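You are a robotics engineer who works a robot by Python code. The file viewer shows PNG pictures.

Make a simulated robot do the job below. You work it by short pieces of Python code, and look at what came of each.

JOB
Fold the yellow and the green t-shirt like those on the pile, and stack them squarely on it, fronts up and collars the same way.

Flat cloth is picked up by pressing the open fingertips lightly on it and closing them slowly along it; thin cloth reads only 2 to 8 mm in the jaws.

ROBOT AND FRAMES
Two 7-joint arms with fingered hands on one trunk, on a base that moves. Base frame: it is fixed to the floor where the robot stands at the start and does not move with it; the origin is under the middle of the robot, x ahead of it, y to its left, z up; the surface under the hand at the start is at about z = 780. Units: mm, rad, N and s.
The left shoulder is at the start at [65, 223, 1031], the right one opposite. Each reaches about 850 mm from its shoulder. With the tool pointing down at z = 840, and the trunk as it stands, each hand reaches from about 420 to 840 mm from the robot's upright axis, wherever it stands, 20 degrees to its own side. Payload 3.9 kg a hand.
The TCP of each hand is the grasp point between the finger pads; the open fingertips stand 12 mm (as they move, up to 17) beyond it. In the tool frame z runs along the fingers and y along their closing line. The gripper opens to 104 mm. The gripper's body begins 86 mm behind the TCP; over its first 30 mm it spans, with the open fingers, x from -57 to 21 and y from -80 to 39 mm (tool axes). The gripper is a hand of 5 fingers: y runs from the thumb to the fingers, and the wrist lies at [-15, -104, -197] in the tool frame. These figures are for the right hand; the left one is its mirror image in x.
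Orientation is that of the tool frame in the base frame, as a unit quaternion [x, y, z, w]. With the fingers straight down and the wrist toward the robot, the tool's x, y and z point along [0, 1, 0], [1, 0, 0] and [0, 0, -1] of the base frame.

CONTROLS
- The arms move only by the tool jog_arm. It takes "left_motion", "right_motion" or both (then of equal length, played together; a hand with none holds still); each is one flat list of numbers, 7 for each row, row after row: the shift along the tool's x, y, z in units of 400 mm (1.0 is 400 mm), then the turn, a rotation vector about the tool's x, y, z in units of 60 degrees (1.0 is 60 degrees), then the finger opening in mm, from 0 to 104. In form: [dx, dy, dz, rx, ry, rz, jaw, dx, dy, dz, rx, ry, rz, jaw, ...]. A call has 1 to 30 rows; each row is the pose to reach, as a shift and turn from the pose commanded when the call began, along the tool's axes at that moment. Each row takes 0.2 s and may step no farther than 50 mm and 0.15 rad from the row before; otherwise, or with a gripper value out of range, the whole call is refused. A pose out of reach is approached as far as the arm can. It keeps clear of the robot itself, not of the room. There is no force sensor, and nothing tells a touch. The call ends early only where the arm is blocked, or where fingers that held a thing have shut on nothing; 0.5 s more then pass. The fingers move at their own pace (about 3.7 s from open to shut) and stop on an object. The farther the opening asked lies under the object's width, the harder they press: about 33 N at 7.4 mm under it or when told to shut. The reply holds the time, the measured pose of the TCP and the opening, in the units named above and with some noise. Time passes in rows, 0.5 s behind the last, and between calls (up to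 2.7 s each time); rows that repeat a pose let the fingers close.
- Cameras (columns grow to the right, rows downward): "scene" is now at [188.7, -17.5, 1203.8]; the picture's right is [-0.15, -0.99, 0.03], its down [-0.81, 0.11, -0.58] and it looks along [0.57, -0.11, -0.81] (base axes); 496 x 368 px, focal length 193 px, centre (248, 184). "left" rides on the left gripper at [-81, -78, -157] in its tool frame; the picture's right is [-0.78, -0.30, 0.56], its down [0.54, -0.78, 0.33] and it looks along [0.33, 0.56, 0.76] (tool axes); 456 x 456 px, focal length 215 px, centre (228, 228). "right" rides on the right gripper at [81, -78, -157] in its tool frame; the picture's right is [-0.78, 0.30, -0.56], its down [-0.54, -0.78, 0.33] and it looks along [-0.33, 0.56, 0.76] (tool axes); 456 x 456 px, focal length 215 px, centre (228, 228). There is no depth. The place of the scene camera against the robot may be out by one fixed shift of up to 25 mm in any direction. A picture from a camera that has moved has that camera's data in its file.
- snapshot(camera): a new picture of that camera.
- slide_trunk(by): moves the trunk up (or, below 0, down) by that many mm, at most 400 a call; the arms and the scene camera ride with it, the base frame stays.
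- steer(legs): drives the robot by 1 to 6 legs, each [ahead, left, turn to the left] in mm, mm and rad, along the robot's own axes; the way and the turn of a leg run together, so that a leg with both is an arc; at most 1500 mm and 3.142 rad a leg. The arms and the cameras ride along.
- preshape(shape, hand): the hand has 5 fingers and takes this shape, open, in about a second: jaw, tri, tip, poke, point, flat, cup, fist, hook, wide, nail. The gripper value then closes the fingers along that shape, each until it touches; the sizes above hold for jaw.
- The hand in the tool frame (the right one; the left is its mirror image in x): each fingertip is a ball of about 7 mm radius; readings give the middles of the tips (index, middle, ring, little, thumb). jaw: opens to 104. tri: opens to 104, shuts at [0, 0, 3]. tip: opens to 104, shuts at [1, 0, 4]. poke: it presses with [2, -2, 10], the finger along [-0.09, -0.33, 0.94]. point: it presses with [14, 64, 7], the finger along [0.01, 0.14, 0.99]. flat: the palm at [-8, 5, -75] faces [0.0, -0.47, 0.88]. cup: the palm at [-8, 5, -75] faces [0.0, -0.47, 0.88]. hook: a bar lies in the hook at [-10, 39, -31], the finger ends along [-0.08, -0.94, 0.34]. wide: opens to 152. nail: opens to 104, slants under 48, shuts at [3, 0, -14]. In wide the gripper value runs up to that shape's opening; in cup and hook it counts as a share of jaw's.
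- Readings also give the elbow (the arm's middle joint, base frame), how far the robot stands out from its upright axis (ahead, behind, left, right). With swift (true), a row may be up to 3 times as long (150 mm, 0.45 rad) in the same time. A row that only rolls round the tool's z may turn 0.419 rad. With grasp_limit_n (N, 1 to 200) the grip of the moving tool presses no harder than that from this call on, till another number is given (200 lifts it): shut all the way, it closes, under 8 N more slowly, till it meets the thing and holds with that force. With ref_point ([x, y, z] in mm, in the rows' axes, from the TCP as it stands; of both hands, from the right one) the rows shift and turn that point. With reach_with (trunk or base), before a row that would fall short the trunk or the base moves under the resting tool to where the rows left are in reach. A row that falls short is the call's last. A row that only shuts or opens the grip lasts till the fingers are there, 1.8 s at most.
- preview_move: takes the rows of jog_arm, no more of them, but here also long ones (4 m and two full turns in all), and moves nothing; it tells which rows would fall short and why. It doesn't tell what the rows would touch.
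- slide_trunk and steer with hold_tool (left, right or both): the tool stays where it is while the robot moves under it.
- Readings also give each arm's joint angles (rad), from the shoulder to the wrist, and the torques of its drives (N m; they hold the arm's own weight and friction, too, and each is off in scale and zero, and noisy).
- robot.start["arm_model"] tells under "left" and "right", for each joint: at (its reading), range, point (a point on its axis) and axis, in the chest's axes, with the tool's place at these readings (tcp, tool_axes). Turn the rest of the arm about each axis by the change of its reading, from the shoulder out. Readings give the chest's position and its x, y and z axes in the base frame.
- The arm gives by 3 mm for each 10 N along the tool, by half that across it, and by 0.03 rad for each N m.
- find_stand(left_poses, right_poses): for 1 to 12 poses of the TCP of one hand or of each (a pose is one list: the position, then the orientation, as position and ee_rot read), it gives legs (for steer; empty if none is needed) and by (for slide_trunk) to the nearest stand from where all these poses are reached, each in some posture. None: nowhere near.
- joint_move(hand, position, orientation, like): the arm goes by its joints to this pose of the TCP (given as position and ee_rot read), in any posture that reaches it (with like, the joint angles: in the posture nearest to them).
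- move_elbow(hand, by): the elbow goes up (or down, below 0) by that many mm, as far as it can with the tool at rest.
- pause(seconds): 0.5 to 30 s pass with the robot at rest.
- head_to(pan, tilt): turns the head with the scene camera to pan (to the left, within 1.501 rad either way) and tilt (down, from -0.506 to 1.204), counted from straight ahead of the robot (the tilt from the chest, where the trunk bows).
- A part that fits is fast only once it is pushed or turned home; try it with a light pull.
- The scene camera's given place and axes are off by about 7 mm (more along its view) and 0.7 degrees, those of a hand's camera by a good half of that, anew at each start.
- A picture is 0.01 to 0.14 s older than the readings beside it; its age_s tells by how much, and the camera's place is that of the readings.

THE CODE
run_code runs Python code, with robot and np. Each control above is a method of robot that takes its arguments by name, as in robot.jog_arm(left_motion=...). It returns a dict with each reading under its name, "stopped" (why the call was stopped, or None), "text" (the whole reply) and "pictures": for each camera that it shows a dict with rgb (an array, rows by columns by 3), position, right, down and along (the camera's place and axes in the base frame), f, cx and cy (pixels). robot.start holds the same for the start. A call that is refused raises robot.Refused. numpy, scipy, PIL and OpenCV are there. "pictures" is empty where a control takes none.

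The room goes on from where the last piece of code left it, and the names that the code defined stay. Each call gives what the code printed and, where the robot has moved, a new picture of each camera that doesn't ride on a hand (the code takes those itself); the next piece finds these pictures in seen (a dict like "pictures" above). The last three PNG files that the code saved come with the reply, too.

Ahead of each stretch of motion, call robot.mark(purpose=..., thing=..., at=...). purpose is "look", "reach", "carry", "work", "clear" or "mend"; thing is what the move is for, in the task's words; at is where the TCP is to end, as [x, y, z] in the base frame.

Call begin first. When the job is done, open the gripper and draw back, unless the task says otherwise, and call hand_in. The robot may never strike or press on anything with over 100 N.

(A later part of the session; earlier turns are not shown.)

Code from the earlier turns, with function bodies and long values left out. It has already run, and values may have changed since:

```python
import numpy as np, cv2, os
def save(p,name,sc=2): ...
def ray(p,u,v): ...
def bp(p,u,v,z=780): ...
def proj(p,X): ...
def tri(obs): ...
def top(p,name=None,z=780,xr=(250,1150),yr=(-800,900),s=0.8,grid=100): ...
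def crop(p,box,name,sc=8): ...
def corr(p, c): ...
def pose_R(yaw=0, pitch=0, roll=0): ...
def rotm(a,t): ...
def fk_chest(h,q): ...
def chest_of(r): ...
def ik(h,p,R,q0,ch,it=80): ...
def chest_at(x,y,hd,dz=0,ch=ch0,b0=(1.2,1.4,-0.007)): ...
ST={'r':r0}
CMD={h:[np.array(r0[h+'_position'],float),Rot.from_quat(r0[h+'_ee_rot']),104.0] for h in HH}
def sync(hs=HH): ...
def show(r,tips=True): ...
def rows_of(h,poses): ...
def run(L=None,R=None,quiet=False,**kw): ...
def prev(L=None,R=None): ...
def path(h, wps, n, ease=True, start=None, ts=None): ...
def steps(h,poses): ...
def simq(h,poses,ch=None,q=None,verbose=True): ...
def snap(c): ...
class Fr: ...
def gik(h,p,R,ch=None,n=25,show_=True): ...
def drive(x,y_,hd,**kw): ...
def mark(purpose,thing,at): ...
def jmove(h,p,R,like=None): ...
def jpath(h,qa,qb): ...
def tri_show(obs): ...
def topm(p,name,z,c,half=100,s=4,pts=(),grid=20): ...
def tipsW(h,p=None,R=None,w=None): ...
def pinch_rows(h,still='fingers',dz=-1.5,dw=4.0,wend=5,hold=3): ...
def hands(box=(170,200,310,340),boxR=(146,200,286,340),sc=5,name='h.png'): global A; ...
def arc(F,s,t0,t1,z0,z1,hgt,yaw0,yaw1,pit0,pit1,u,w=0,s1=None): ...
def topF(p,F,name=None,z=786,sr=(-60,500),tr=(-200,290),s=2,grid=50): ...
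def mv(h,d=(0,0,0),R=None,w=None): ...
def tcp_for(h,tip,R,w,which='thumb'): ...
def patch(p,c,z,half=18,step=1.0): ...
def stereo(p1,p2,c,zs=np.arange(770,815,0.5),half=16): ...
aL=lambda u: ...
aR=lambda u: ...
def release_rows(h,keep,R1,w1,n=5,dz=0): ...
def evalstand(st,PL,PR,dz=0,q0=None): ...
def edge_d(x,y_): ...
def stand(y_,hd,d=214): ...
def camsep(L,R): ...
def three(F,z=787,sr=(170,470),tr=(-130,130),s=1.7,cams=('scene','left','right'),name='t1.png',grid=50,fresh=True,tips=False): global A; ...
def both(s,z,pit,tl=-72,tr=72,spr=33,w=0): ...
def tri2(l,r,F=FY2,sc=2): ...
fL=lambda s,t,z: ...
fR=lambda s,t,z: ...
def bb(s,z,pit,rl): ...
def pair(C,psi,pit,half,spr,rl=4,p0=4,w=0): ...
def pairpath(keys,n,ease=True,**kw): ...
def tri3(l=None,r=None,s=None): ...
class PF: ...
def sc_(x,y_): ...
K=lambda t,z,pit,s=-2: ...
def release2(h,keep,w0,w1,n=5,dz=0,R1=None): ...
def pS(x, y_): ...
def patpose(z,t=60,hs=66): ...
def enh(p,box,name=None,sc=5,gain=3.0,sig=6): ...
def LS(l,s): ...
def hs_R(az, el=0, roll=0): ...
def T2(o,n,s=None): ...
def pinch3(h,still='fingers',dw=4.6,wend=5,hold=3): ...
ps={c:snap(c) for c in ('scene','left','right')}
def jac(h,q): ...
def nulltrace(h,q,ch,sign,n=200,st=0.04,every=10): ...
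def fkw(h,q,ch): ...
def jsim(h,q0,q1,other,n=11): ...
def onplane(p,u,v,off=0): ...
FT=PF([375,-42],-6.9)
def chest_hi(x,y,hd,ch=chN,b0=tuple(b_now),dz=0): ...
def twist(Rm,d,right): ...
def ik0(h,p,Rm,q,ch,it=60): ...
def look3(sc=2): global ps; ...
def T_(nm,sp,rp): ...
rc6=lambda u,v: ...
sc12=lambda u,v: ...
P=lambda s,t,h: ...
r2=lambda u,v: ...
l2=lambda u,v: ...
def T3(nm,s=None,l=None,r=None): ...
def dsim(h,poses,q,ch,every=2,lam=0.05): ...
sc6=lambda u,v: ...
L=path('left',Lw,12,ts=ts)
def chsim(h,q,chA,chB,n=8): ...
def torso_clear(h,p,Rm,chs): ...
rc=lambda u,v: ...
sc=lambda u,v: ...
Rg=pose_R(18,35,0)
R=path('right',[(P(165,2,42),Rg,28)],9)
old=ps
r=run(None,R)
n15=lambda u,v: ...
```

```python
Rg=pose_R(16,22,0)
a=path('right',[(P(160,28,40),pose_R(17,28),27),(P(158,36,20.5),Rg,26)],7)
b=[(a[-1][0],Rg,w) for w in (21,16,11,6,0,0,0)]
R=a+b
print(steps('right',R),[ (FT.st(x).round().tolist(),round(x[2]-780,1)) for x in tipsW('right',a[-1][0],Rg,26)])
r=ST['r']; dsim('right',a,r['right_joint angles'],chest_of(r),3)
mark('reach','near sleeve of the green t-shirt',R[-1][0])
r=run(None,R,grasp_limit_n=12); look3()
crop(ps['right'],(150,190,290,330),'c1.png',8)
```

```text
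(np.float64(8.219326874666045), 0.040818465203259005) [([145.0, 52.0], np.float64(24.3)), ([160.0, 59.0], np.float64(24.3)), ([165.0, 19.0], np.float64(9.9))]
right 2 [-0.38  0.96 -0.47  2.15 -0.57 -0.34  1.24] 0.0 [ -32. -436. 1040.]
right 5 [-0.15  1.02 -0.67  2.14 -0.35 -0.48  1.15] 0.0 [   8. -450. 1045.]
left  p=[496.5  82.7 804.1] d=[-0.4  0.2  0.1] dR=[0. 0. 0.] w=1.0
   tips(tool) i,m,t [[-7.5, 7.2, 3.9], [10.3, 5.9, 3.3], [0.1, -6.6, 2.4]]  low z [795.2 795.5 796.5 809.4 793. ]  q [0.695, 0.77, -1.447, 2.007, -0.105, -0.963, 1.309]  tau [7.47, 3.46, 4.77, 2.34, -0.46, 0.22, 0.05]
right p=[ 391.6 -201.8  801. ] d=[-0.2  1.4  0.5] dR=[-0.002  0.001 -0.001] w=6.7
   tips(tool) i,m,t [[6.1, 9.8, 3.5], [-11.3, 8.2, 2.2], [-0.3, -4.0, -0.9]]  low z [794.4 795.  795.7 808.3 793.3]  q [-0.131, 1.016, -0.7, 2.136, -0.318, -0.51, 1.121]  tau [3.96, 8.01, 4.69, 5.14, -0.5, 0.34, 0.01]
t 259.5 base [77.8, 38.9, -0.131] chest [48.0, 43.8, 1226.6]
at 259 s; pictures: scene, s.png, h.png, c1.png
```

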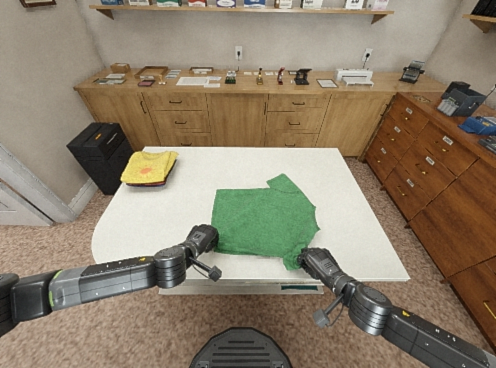

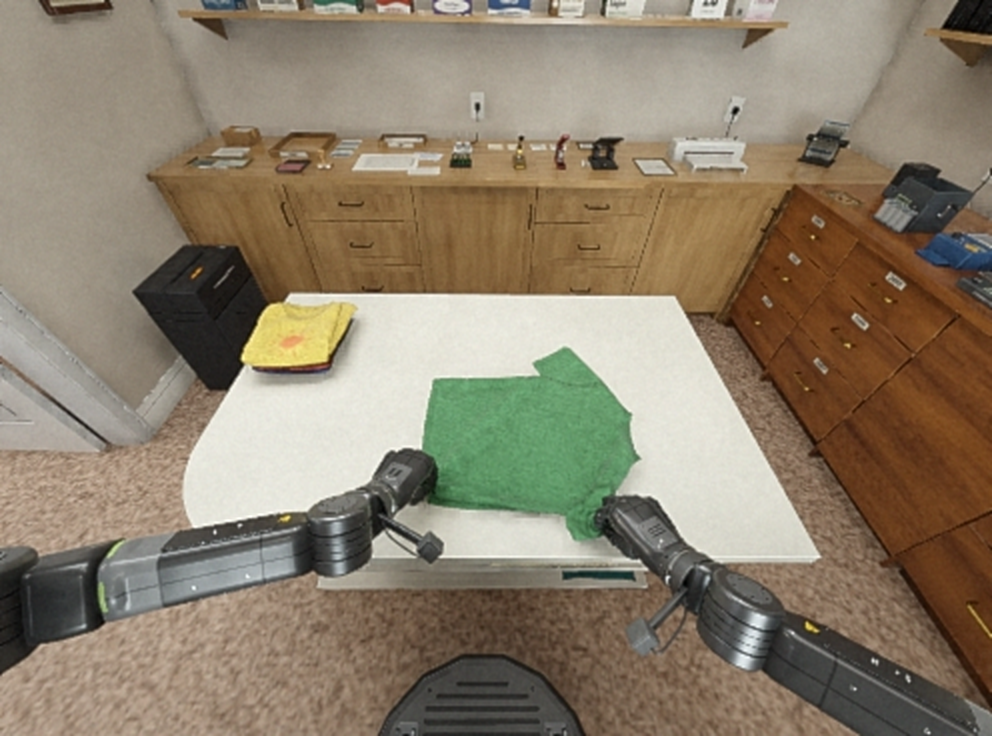

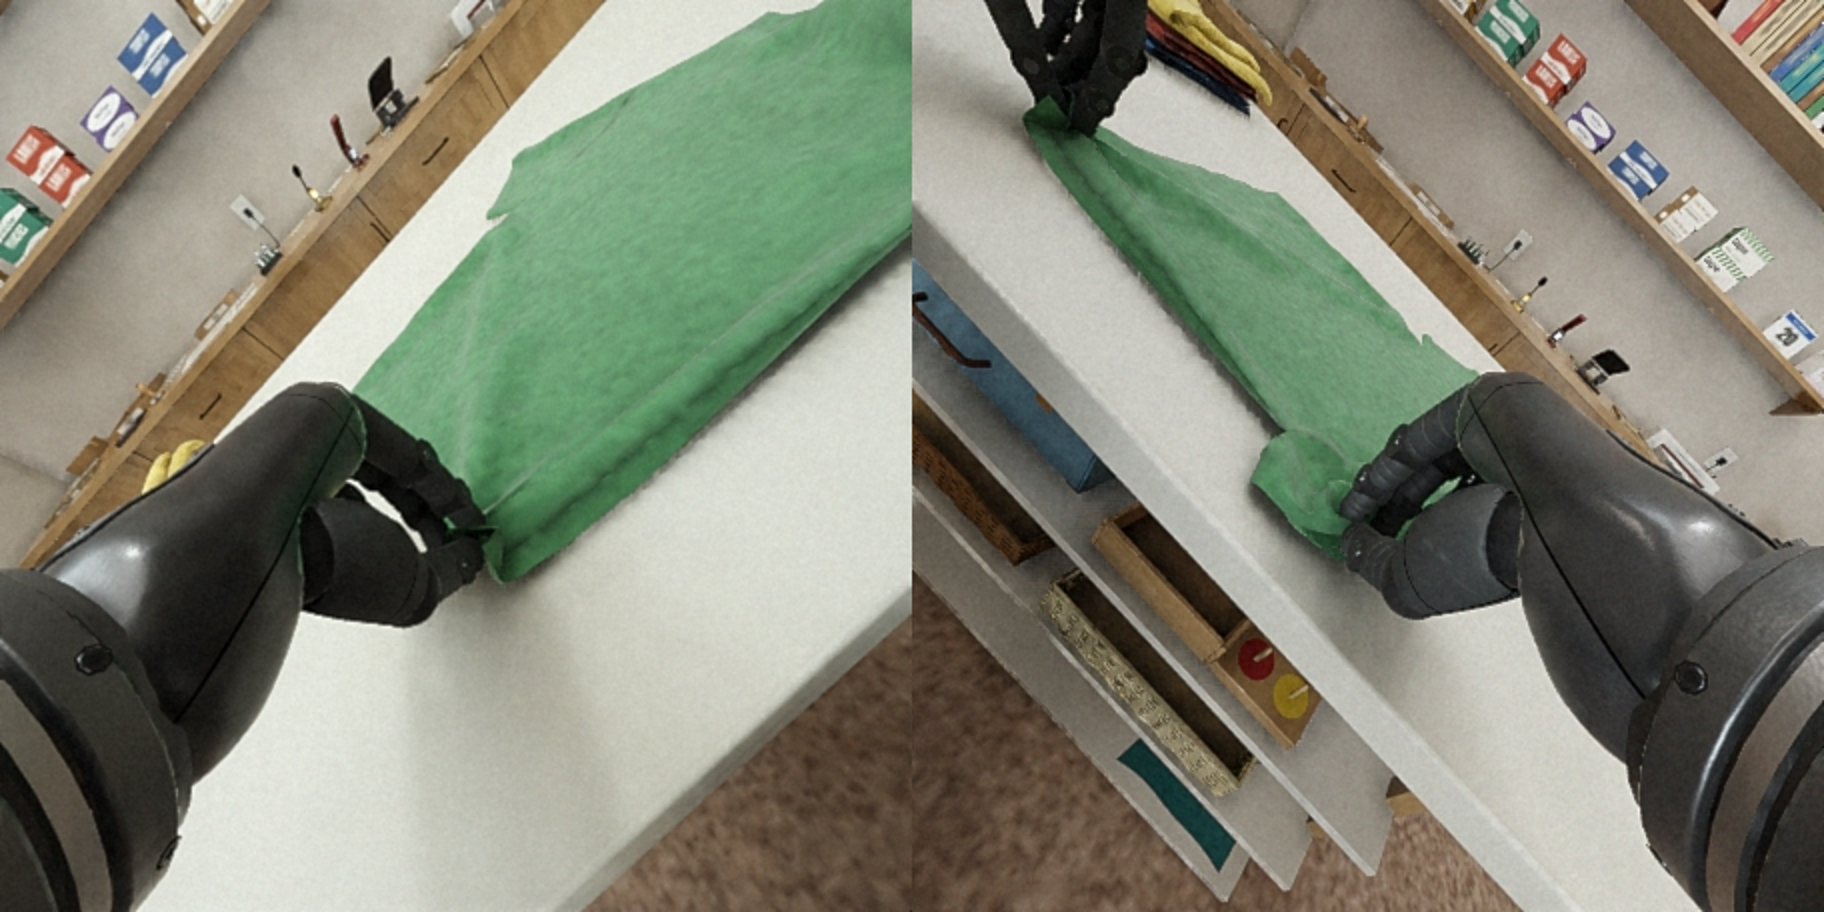

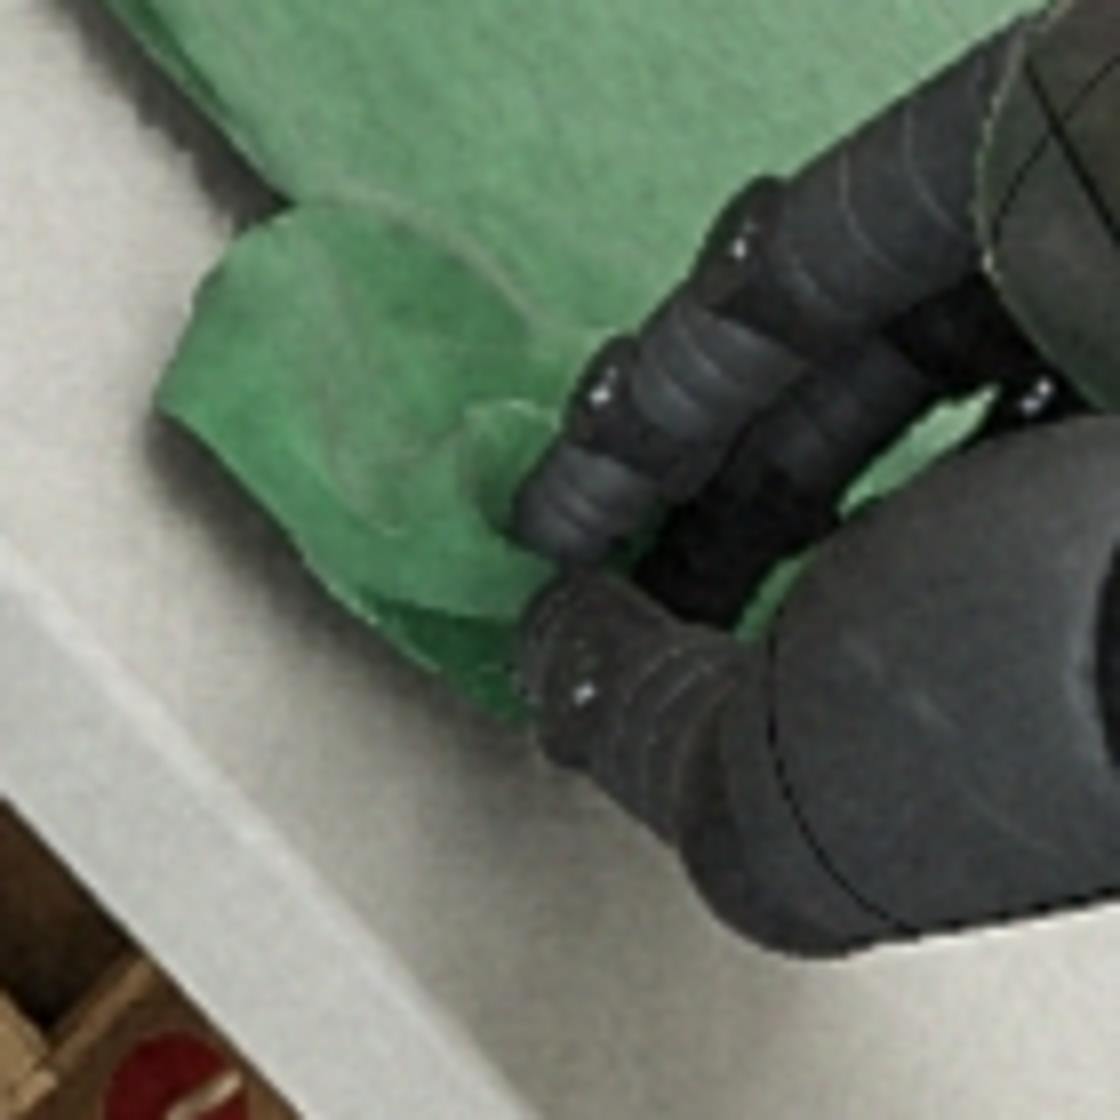

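```python
R=path('right',[(P(166,12,27),pose_R(6,18),0),(P(166,-10,27),pose_R(-6,14),0)],7)
r=ST['r']; dsim('right',R,r['right_joint angles'],chest_of(r),3)
mark('work','near sleeve of the green t-shirt',R[-1][0])
r=run(None,R); look3()
crop(ps['right'],(150,170,290,310),'c1.png',8)
topF(ps['scene'],FT,'t1.png',z=784,sr=(0,300),tr=(-50,300),s=3)
```

```text
right 2 [-0.2   1.   -0.67  2.23 -0.33 -0.73  1.16] 0.0 [  -1. -445. 1040.]
right 5 [-0.25  0.91 -0.66  2.31 -0.36 -0.99  1.18] 0.0 [ -14. -425. 1018.]
left  p=[496.3  82.8 804.2] d=[-0.6  0.3  0.2] dR=[0. 0. 0.] w=1.0
   tips(tool) i,m,t [[-7.5, 7.2, 3.9], [10.3, 5.9, 3.3], [0.1, -6.6, 2.4]]  low z [795.3 795.6 796.6 809.5 793.1]  q [0.695, 0.77, -1.447, 2.007, -0.105, -0.963, 1.309]  tau [8.13, 3.51, 5.24, 3.64, -0.42, 0.13, 0.08]
right p=[ 344.6 -204.2  808.1] d=[-0.5  1.4  1.1] dR=[-0.002 -0.003  0.003] w=1.6
   tips(tool) i,m,t [[4.9, 8.5, 4.9], [-9.8, 6.2, 3.0], [-0.8, -4.2, 0.9]]  low z [798.4 799.7 801.9 813.8 799.2]  q [-0.258, 0.885, -0.67, 2.328, -0.375, -1.044, 1.19]  tau [2.73, 5.97, 3.33, 5.33, -0.67, 0.18, -0.05]
t 261.4 base [77.8, 38.9, -0.131] chest [47.8, 44.1, 1226.7]
at 261 s; pictures: scene, h.png, c1.png, t1.png
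```

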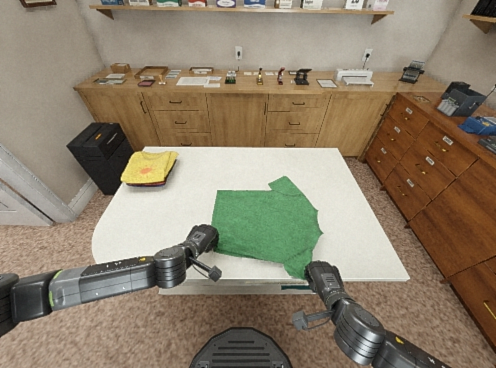

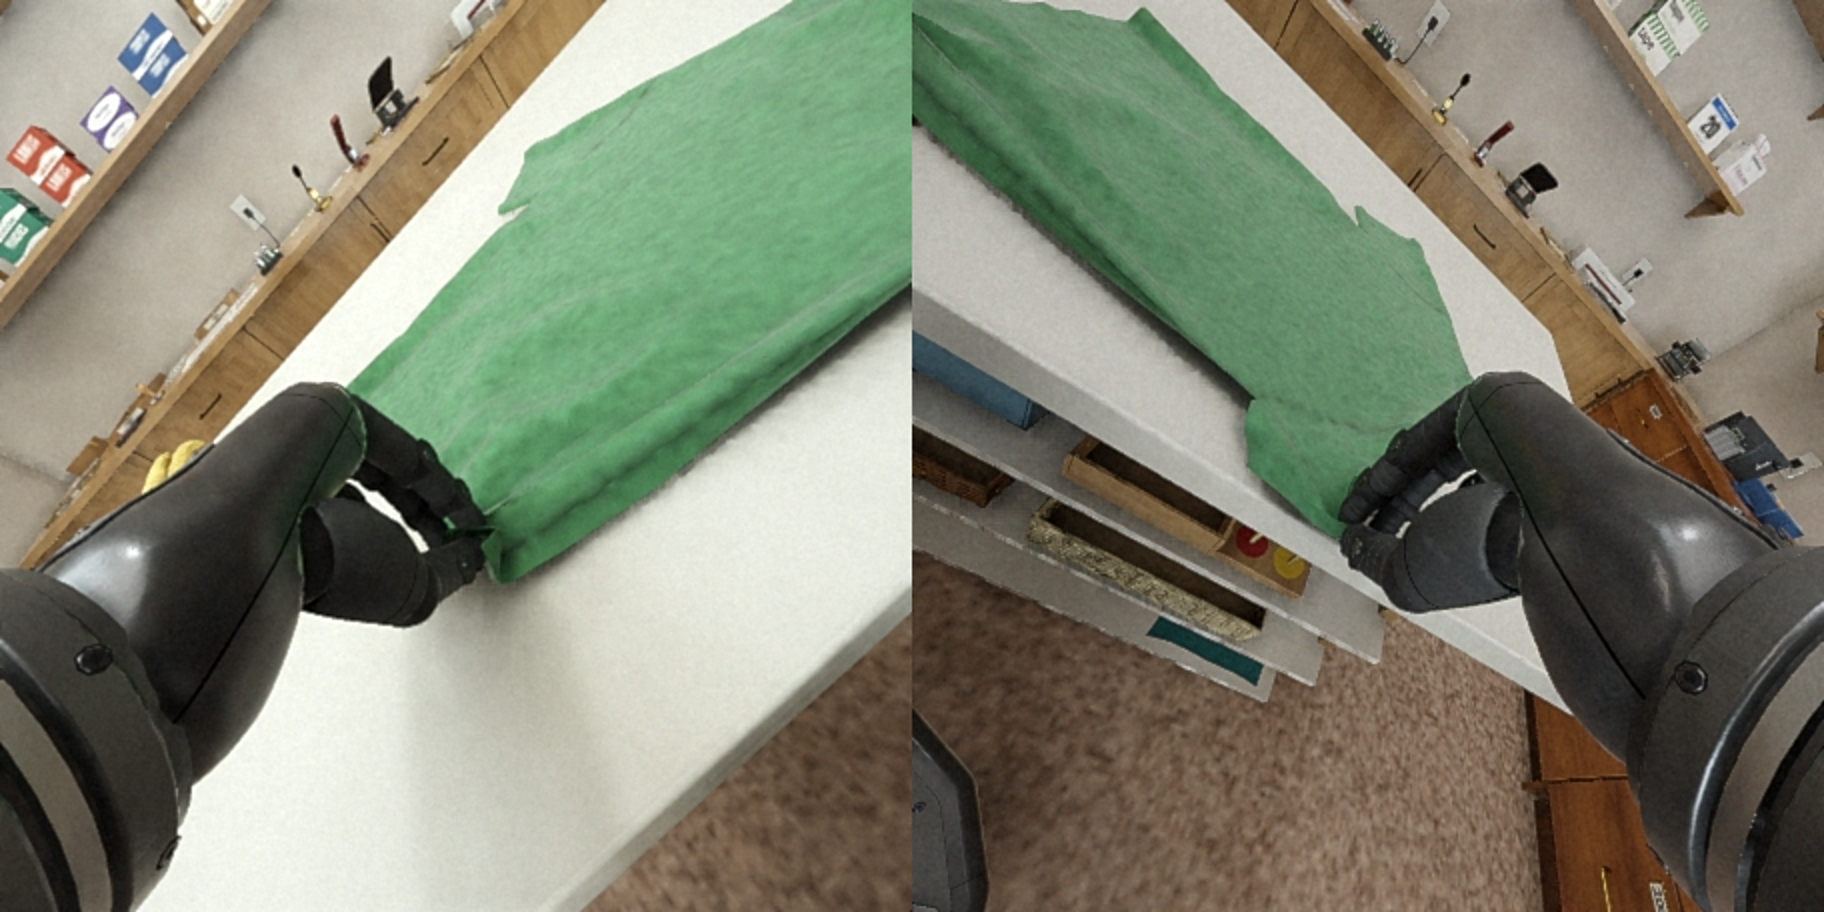

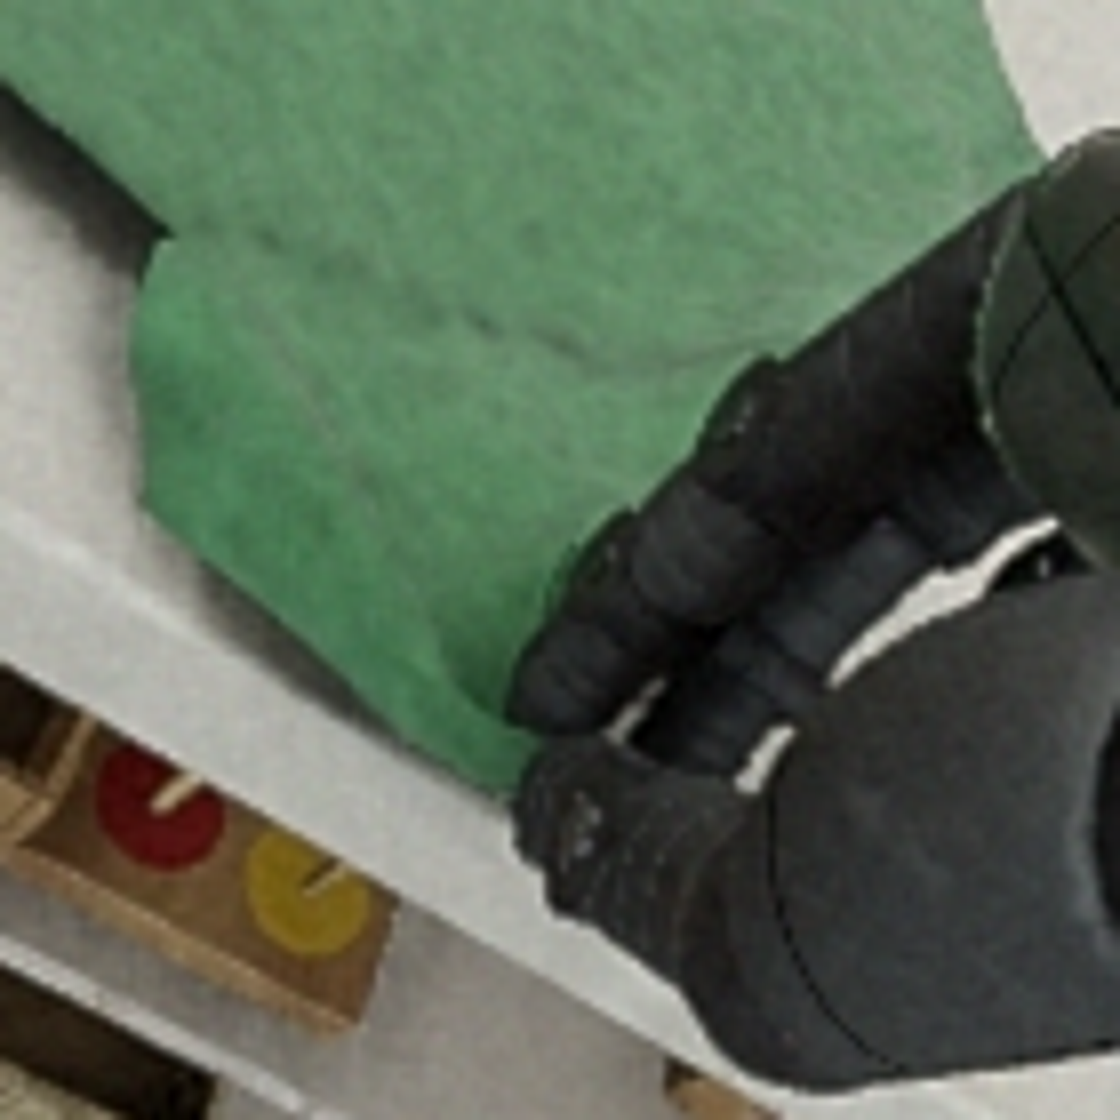

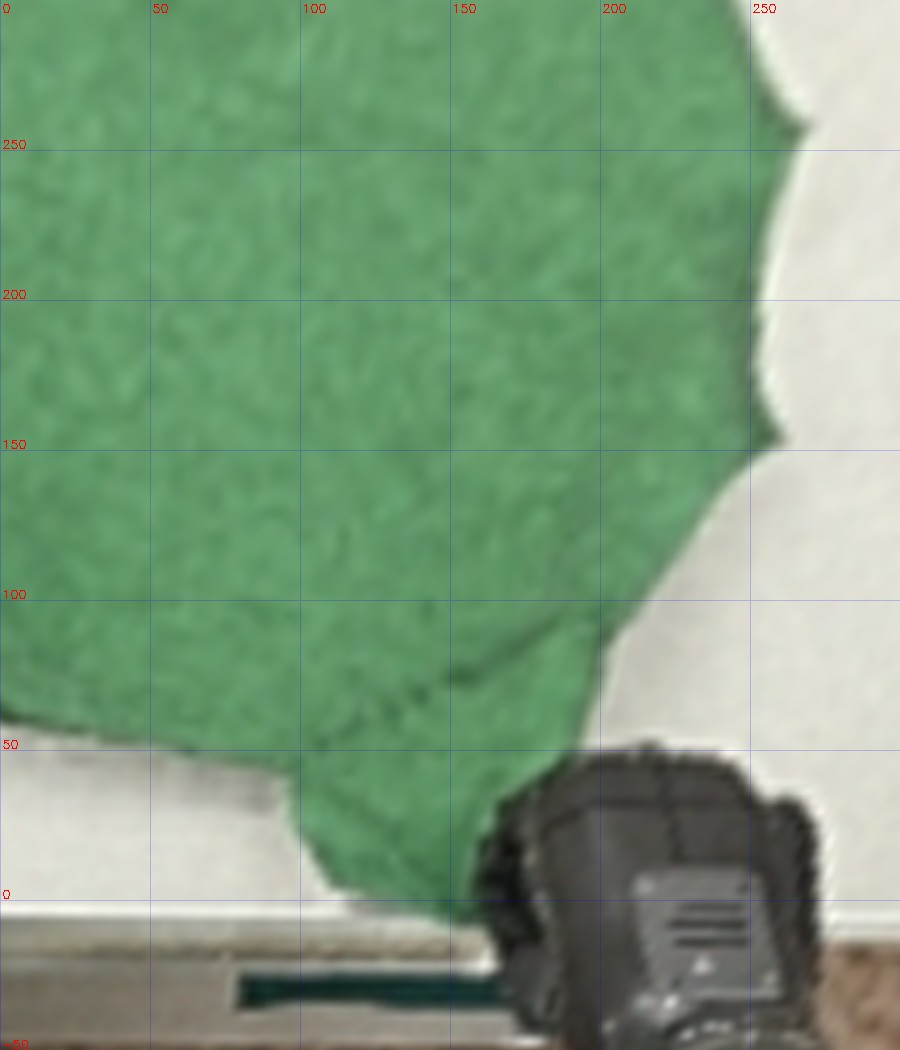

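```python
topF(ps['scene'],FT,'t1.png',z=784,sr=(-220,330),tr=(-50,520),s=2)
enh(ps['scene'],(275,215,335,285),'c3.png',14,2.0,3)
crop(ps['left'],(205,235,285,305),'c1.png',12)
print(FT.st(CMD['left'][0]),FT.st(CMD['right'][0]))
```

```text
[-138.2  106.1] [166. -10.]
at 261 s; pictures: t1.png, c3.png, c1.png
```

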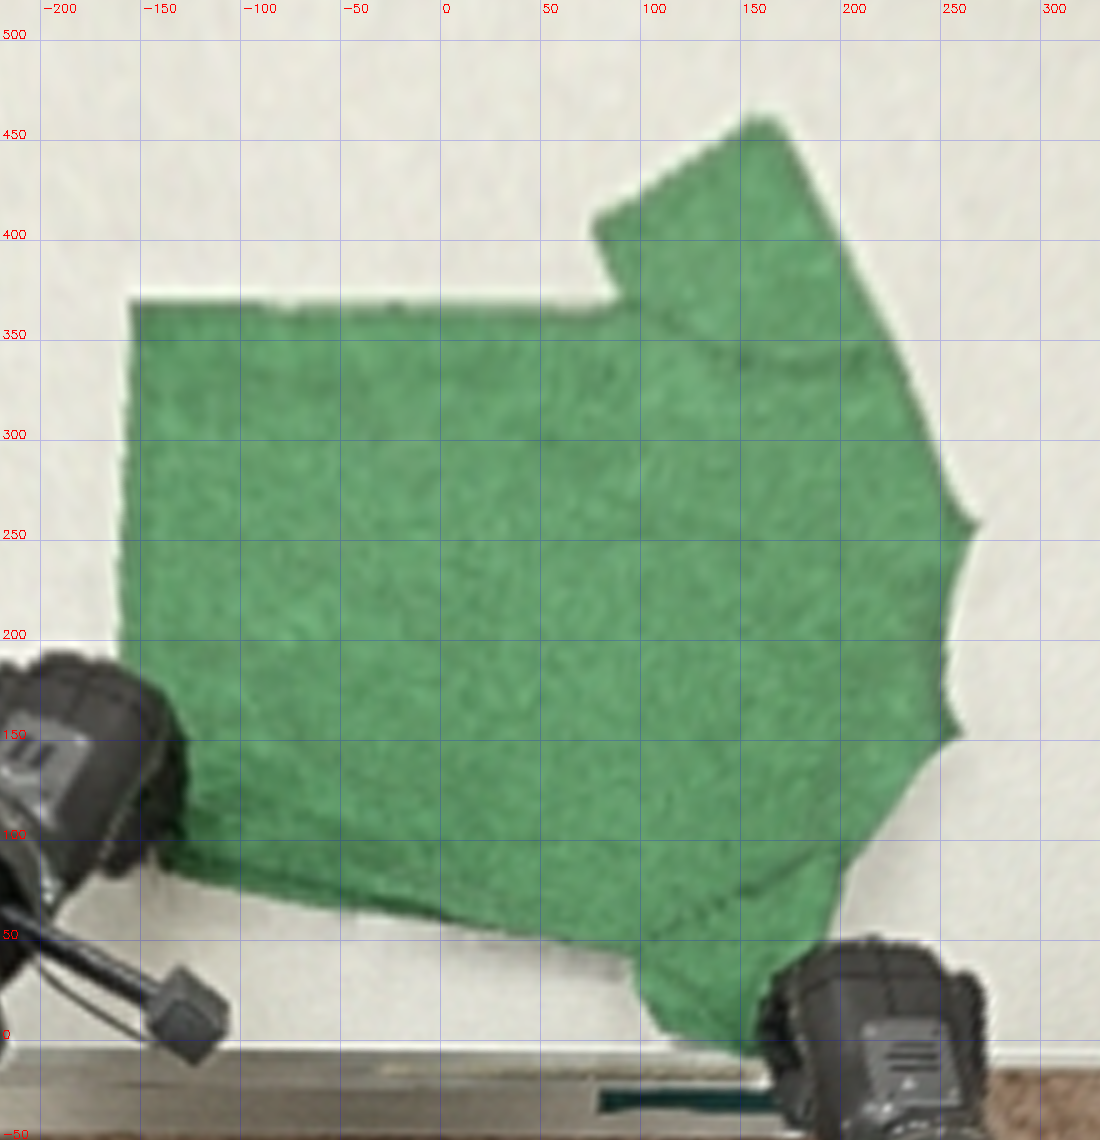

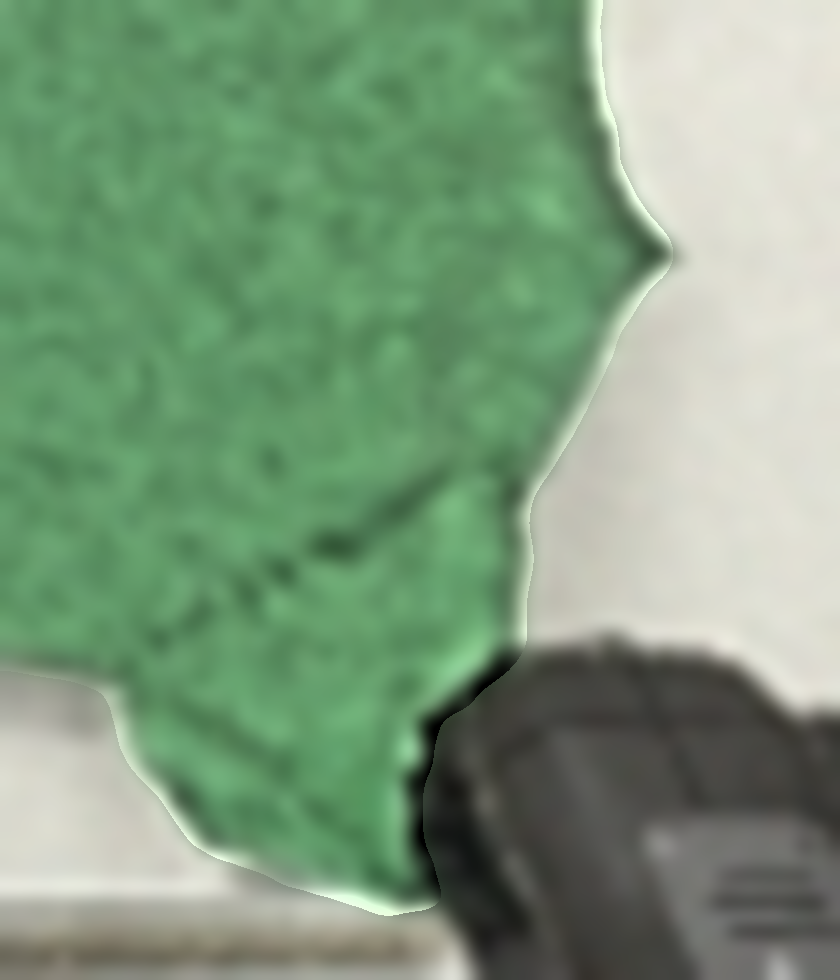

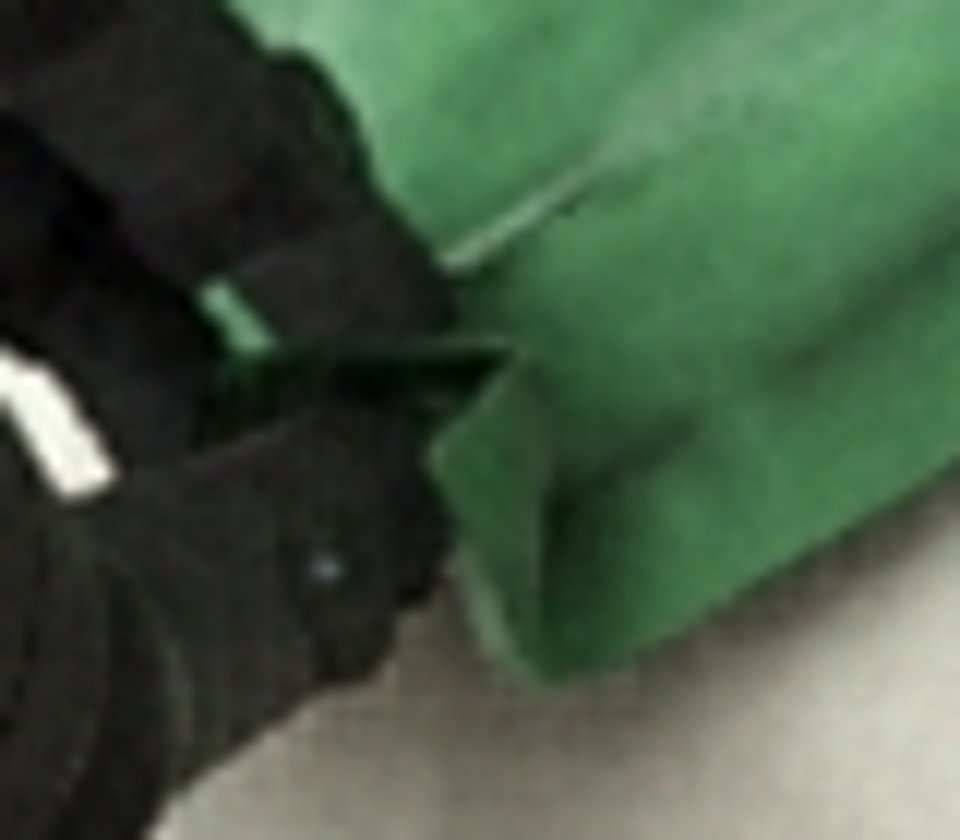

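```python
aL=path('left',[(P(-147,92,19),pose_R(-16,8),0)],5)
Rl=pose_R(-8,0)
# open with the fingertips staying, then brush them toward the robot
f0=tipsW('left',aL[-1][0],aL[-1][1],2)[:2].mean(0)
bL=[]
for i,u in enumerate(np.linspace(0,1,8)[1:]):
    Rm=pose_R(-16+8*u,8-8*u); w=min(34,8+5*i)
    tip=f0+(FT.p(-143,82,780+16)-f0)*u
    bL.append((tcp_for('left',tip,Rm,w,'fingers'),Rm,w))
cL=path('left',[(bL[-1][0]+np.array([-6,0,26]),Rl,34)],4,start=bL[-1])
L=aL+bL+cL
aR=path('right',[(P(146,-12,21),pose_R(-16,14),0),(P(127,-12,20),pose_R(-24,14),0)],9)
R=aR+[aR[-1]]*(len(L)-len(aR))
for p_,Rm,w in L[4:]: print(FT.st(p_).round(),round(p_[2]-780,1),w,[(FT.st(x).round().tolist(),round(x[2]-780,1)) for x in tipsW('left',p_,Rm,w)][::2])
r=ST['r']; dsim('right',aR,r['right_joint angles'],chest_of(r),3); dsim('left',L,r['left_joint angles'],chest_of(r),4)
print(steps('left',L),steps('right',R),camsep(L[-1],R[-1]),torso_clear('right',*aR[-1][:2],chest_of(r)))
```

```text
Traceback (most recent call last):
  File "code123", line 11, in <module>
    cL=path('left',[(bL[-1][0]+np.array([-6,0,26]),Rl,34)],4,start=bL[-1])
                     ~~~~~~~~~^~~~~~~~~~~~~~~~~~~~
ValueError: setting an array element with a sequence. The requested array has an inhomogeneous shape after 1 dimensions. The detected shape was (3,) + inhomogeneous part.
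at 261 s; pictures: none, as the robot has not moved
```

```python
bL=[]
for i,u in enumerate(np.linspace(0,1,8)[1:]):
    Rm=pose_R(-16+8*u,8-8*u); w=min(34,8+5*i)
    tip=f0+(FT.p(-143,82,780+16)-f0)*u
    bL.append(tuple(tcp_for('left',tip,Rm,w,'fingers')))
cL=path('left',[(bL[-1][0]+np.array([-6,0,26]),Rl,34)],4,start=bL[-1])
L=aL+bL+cL
aR=path('right',[(P(146,-12,21),pose_R(-16,14),0),(P(127,-12,20),pose_R(-24,14),0)],9)
R=aR+[aR[-1]]*(len(L)-len(aR))
for p_,Rm,w in L[4:]: print(FT.st(p_).round(),round(p_[2]-780,1),w,[(FT.st(x).round().tolist(),round(float(x[2])-780,1)) for x in tipsW('left',p_,Rm,w)][::2])
r=ST['r']; dsim('right',aR,r['right_joint angles'],chest_of(r),3); dsim('left',L,r['left_joint angles'],chest_of(r),4)
print(steps('left',L),steps('right',R),camsep(L[-1],R[-1]),torso_clear('right',*aR[-1][:2],chest_of(r)))
```

```text
[-147.   92.] 19.0 0.0 [([-140.0, 98.0], 16.0), ([-148.0, 85.0], 14.9)]
[-146.   86.] 18.8 8 [([-139.0, 97.0], 16.1), ([-148.0, 75.0], 14.4)]
[-146.   81.] 18.7 13 [([-138.0, 94.0], 16.1), ([-148.0, 67.0], 14.3)]
[-145.   76.] 18.8 18 [([-138.0, 92.0], 16.1), ([-147.0, 60.0], 14.5)]
[-144.   71.] 19.0 23 [([-137.0, 89.0], 16.1), ([-146.0, 52.0], 14.8)]
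[-143.   66.] 19.2 28 [([-136.0, 87.0], 16.0), ([-144.0, 44.0], 15.3)]
[-142.   61.] 19.6 33 [([-135.0, 84.0], 16.0), ([-143.0, 37.0], 16.1)]
[-141.   58.] 20.0 34 [([-134.0, 82.0], 16.0), ([-141.0, 33.0], 17.0)]
[-141.   57.] 25.3 34.0 [([-134.0, 81.0], 21.3), ([-141.0, 32.0], 22.3)]
[-141.   55.] 33.0 34.0 [([-134.0, 79.0], 29.0), ([-141.0, 30.0], 30.0)]
[-140.   53.] 40.7 34.0 [([-134.0, 77.0], 36.7), ([-141.0, 28.0], 37.7)]
[-140.   52.] 46.0 34.0 [([-134.0, 76.0], 42.0), ([-141.0, 27.0], 43.0)]
right 2 [-0.25  0.78 -0.69  2.31 -0.44 -1.14  1.2 ] 0.0 [ -18. -395.  989.]
right 5 [-0.24  0.63 -0.72  2.29 -0.54 -1.28  1.2 ] 0.0 [ -18. -356.  959.]
right 8 [-0.23  0.52 -0.74  2.26 -0.62 -1.37  1.21] 0.0 [ -15. -326.  941.]
left 3 [ 0.7   0.72 -1.42  2.02  0.   -1.16  1.34] 0.0 [ 305.  440. 1028.]
left 7 [ 0.69  0.69 -1.41  2.05  0.07 -1.3   1.36] 0.0 [ 306.  431. 1022.]
left 11 [ 0.68  0.65 -1.39  2.07  0.14 -1.43  1.4 ] 0.0 [ 308.  420. 1015.]
left 15 [ 0.7   0.66 -1.37  2.15  0.17 -1.5   1.39] 0.0 [ 313.  422. 1021.]
(np.float64(7.9216130380750105), 0.054048713293384634) (np.float64(5.476725206680503), 0.043525499810314235) 115.0 [[242.0, -61.0, -291.0], [180.0, -143.0, -259.0]]
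at 261 s; pictures: none, as the robot has not moved
```

```python
mark('reach','near hem corner of the green t-shirt',L[-1][0])
r=run(L,R); look3()
topF(ps['scene'],FT,'t1.png',z=784,sr=(-220,330),tr=(-50,520),s=2)
topF(ps['left'],FT,'t2.png',z=784,sr=(-200,0),tr=(0,180),s=5,grid=20)
```

```text
left  p=[443.3  91.7 826. ] d=[-0.2  0.7  0. ] dR=[-0.006  0.    -0.005] w=34.2
   tips(tool) i,m,t [[-5.7, 24.8, 4.2], [10.5, 24.1, 4.2], [0.0, -24.9, 3.0]]  low z [814.8 814.8 819.4 831.1 816. ]  q [0.696, 0.667, -1.363, 2.155, 0.171, -1.492, 1.384]  tau [7.29, 1.95, 4.48, 3.29, -0.47, 0.14, 0.0]
right p=[ 348.1 -165.   801.2] d=[0.3 1.6 1.2] dR=[-0.002 -0.003 -0.001] w=1.3
   tips(tool) i,m,t [[4.9, 8.5, 4.9], [-10.8, 7.1, 3.4], [-0.8, -4.2, 0.9]]  low z [791.5 792.7 795.  806.9 792.3]  q [-0.227, 0.522, -0.75, 2.264, -0.632, -1.379, 1.208]  tau [2.12, 2.33, 2.34, 6.02, -0.96, 0.22, 0.06]
t 265.3 base [77.8, 38.9, -0.131] chest [47.8, 44.4, 1227.0]
at 266 s; pictures: scene, h.png, t1.png, t2.png
```

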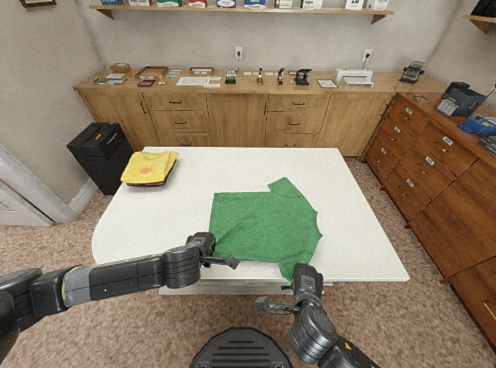

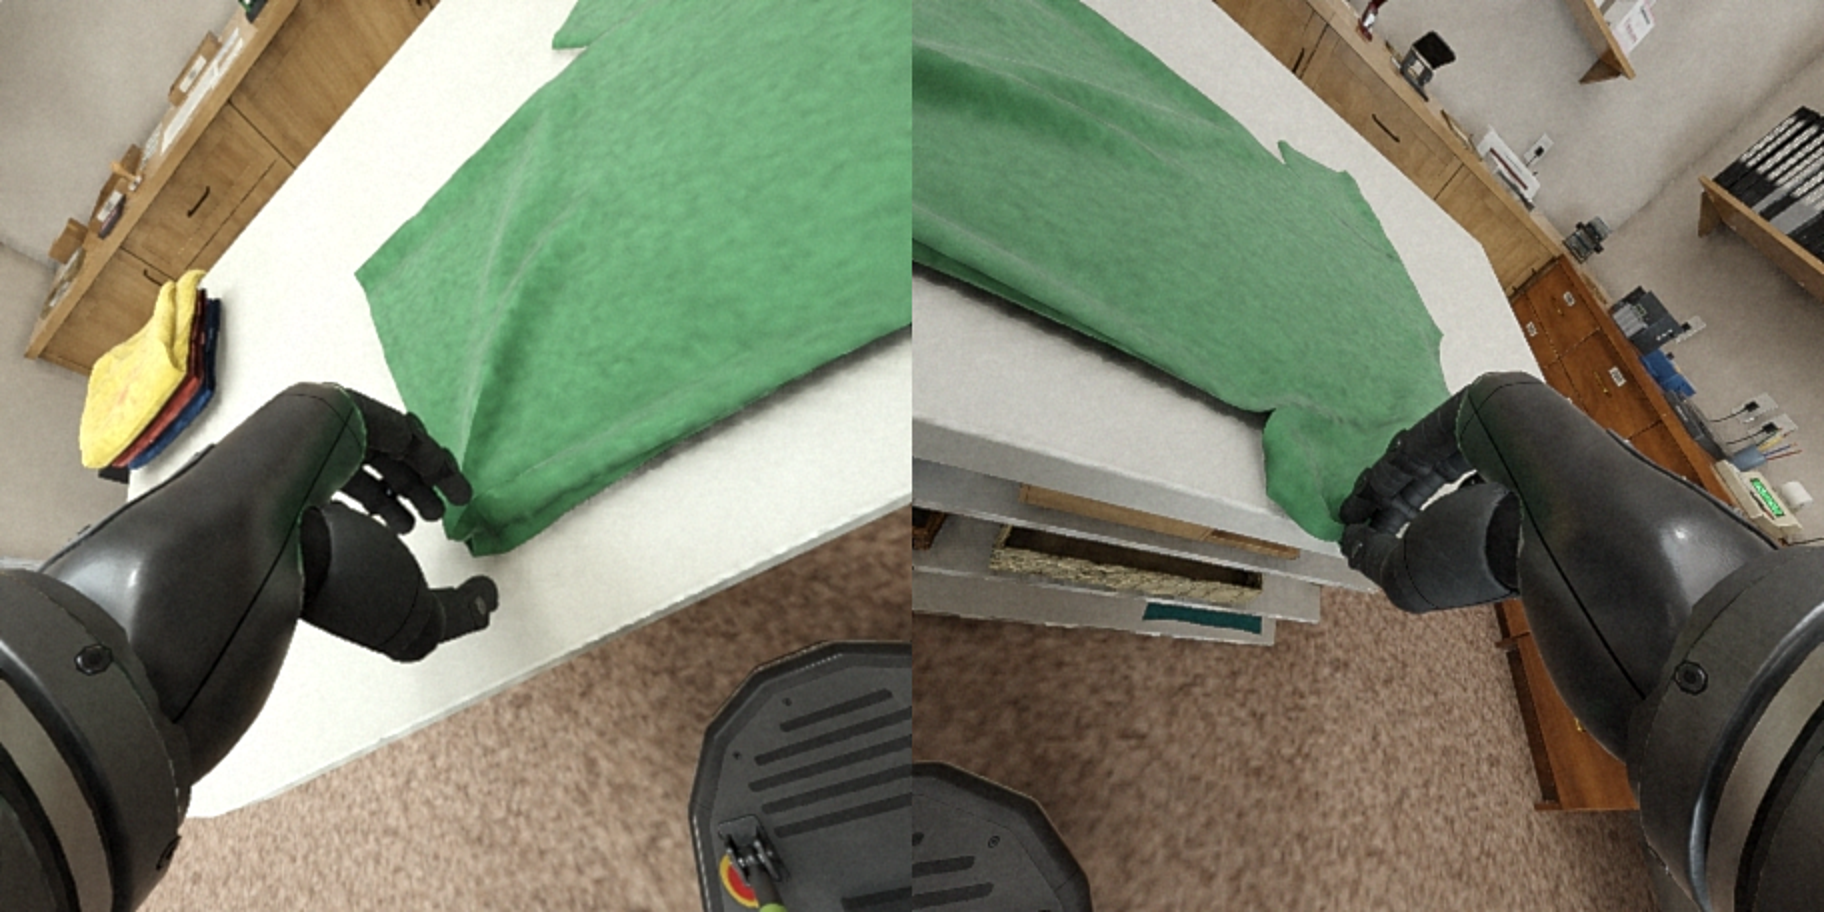

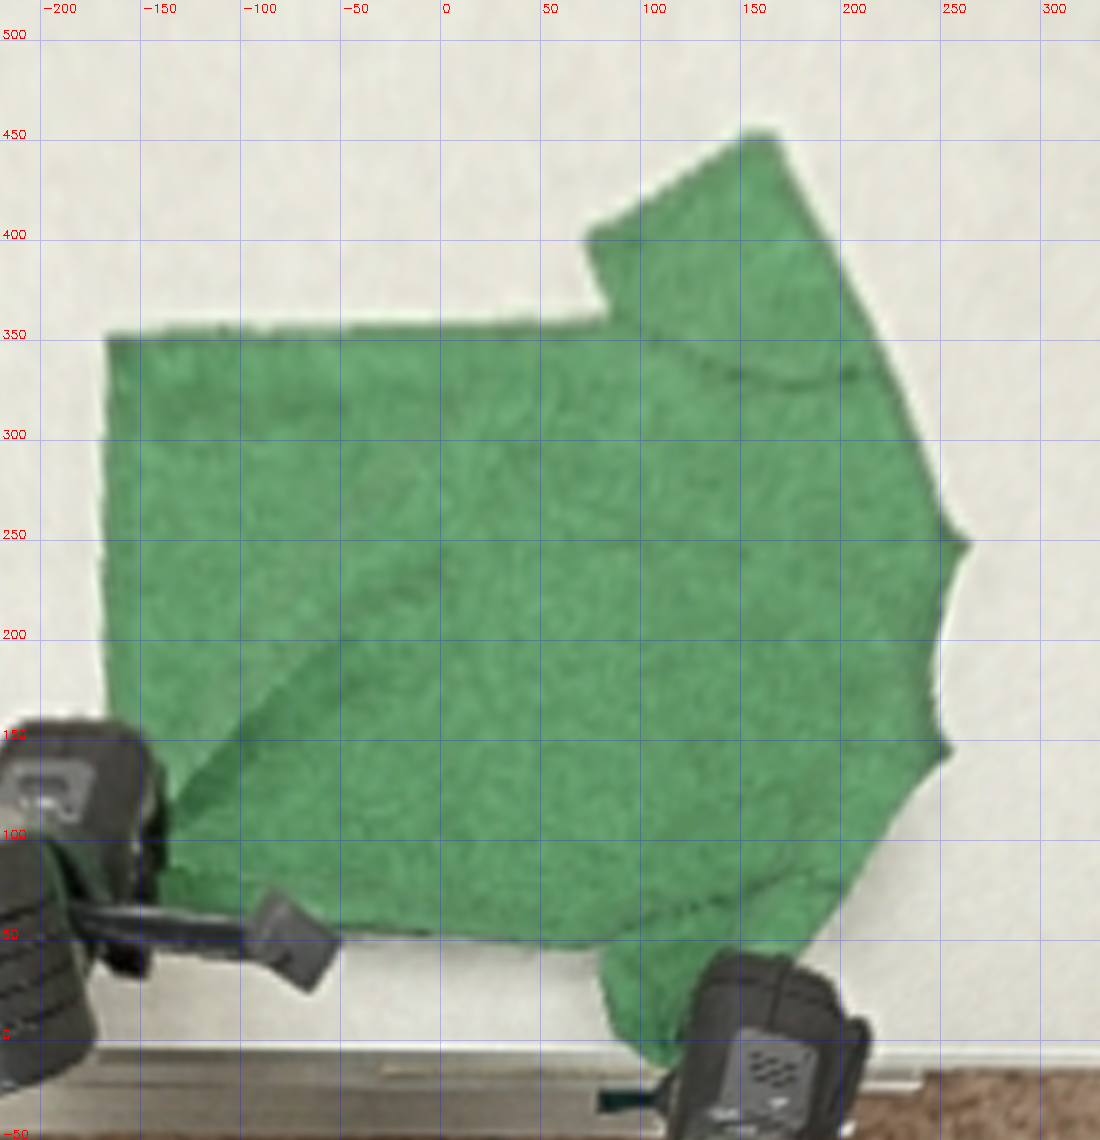

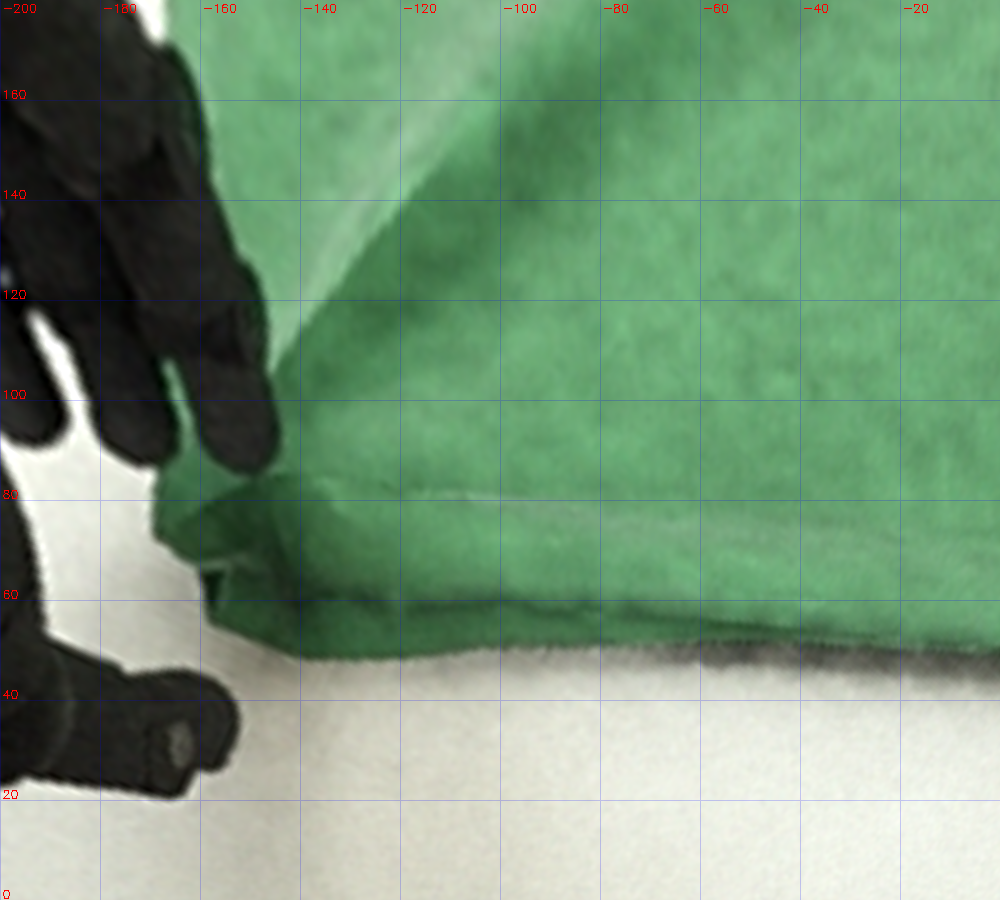

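```python
enh(ps['left'],(205,230,285,310),'c1.png',13,1.5,5)
enh(ps['right'],(150,190,250,290),'c2.png',10,1.5,5)
for nm,q in (('corner',(474,556)),('tip',(466,541)),('left bulge',(446,530)),('edge',(560,522))):
    print(nm,[FT.st(bp(ps['left'],*l2(*q),z)).round().tolist() for z in (782,792,802)])
```

```text
corner [[-159.0, 58.0], [-154.0, 53.0], [-150.0, 49.0]]
tip [[-160.0, 68.0], [-156.0, 63.0], [-151.0, 58.0]]
left bulge [[-170.0, 80.0], [-165.0, 75.0], [-159.0, 69.0]]
edge [[-108.0, 49.0], [-106.0, 45.0], [-104.0, 42.0]]
at 266 s; pictures: c1.png, c2.png
```

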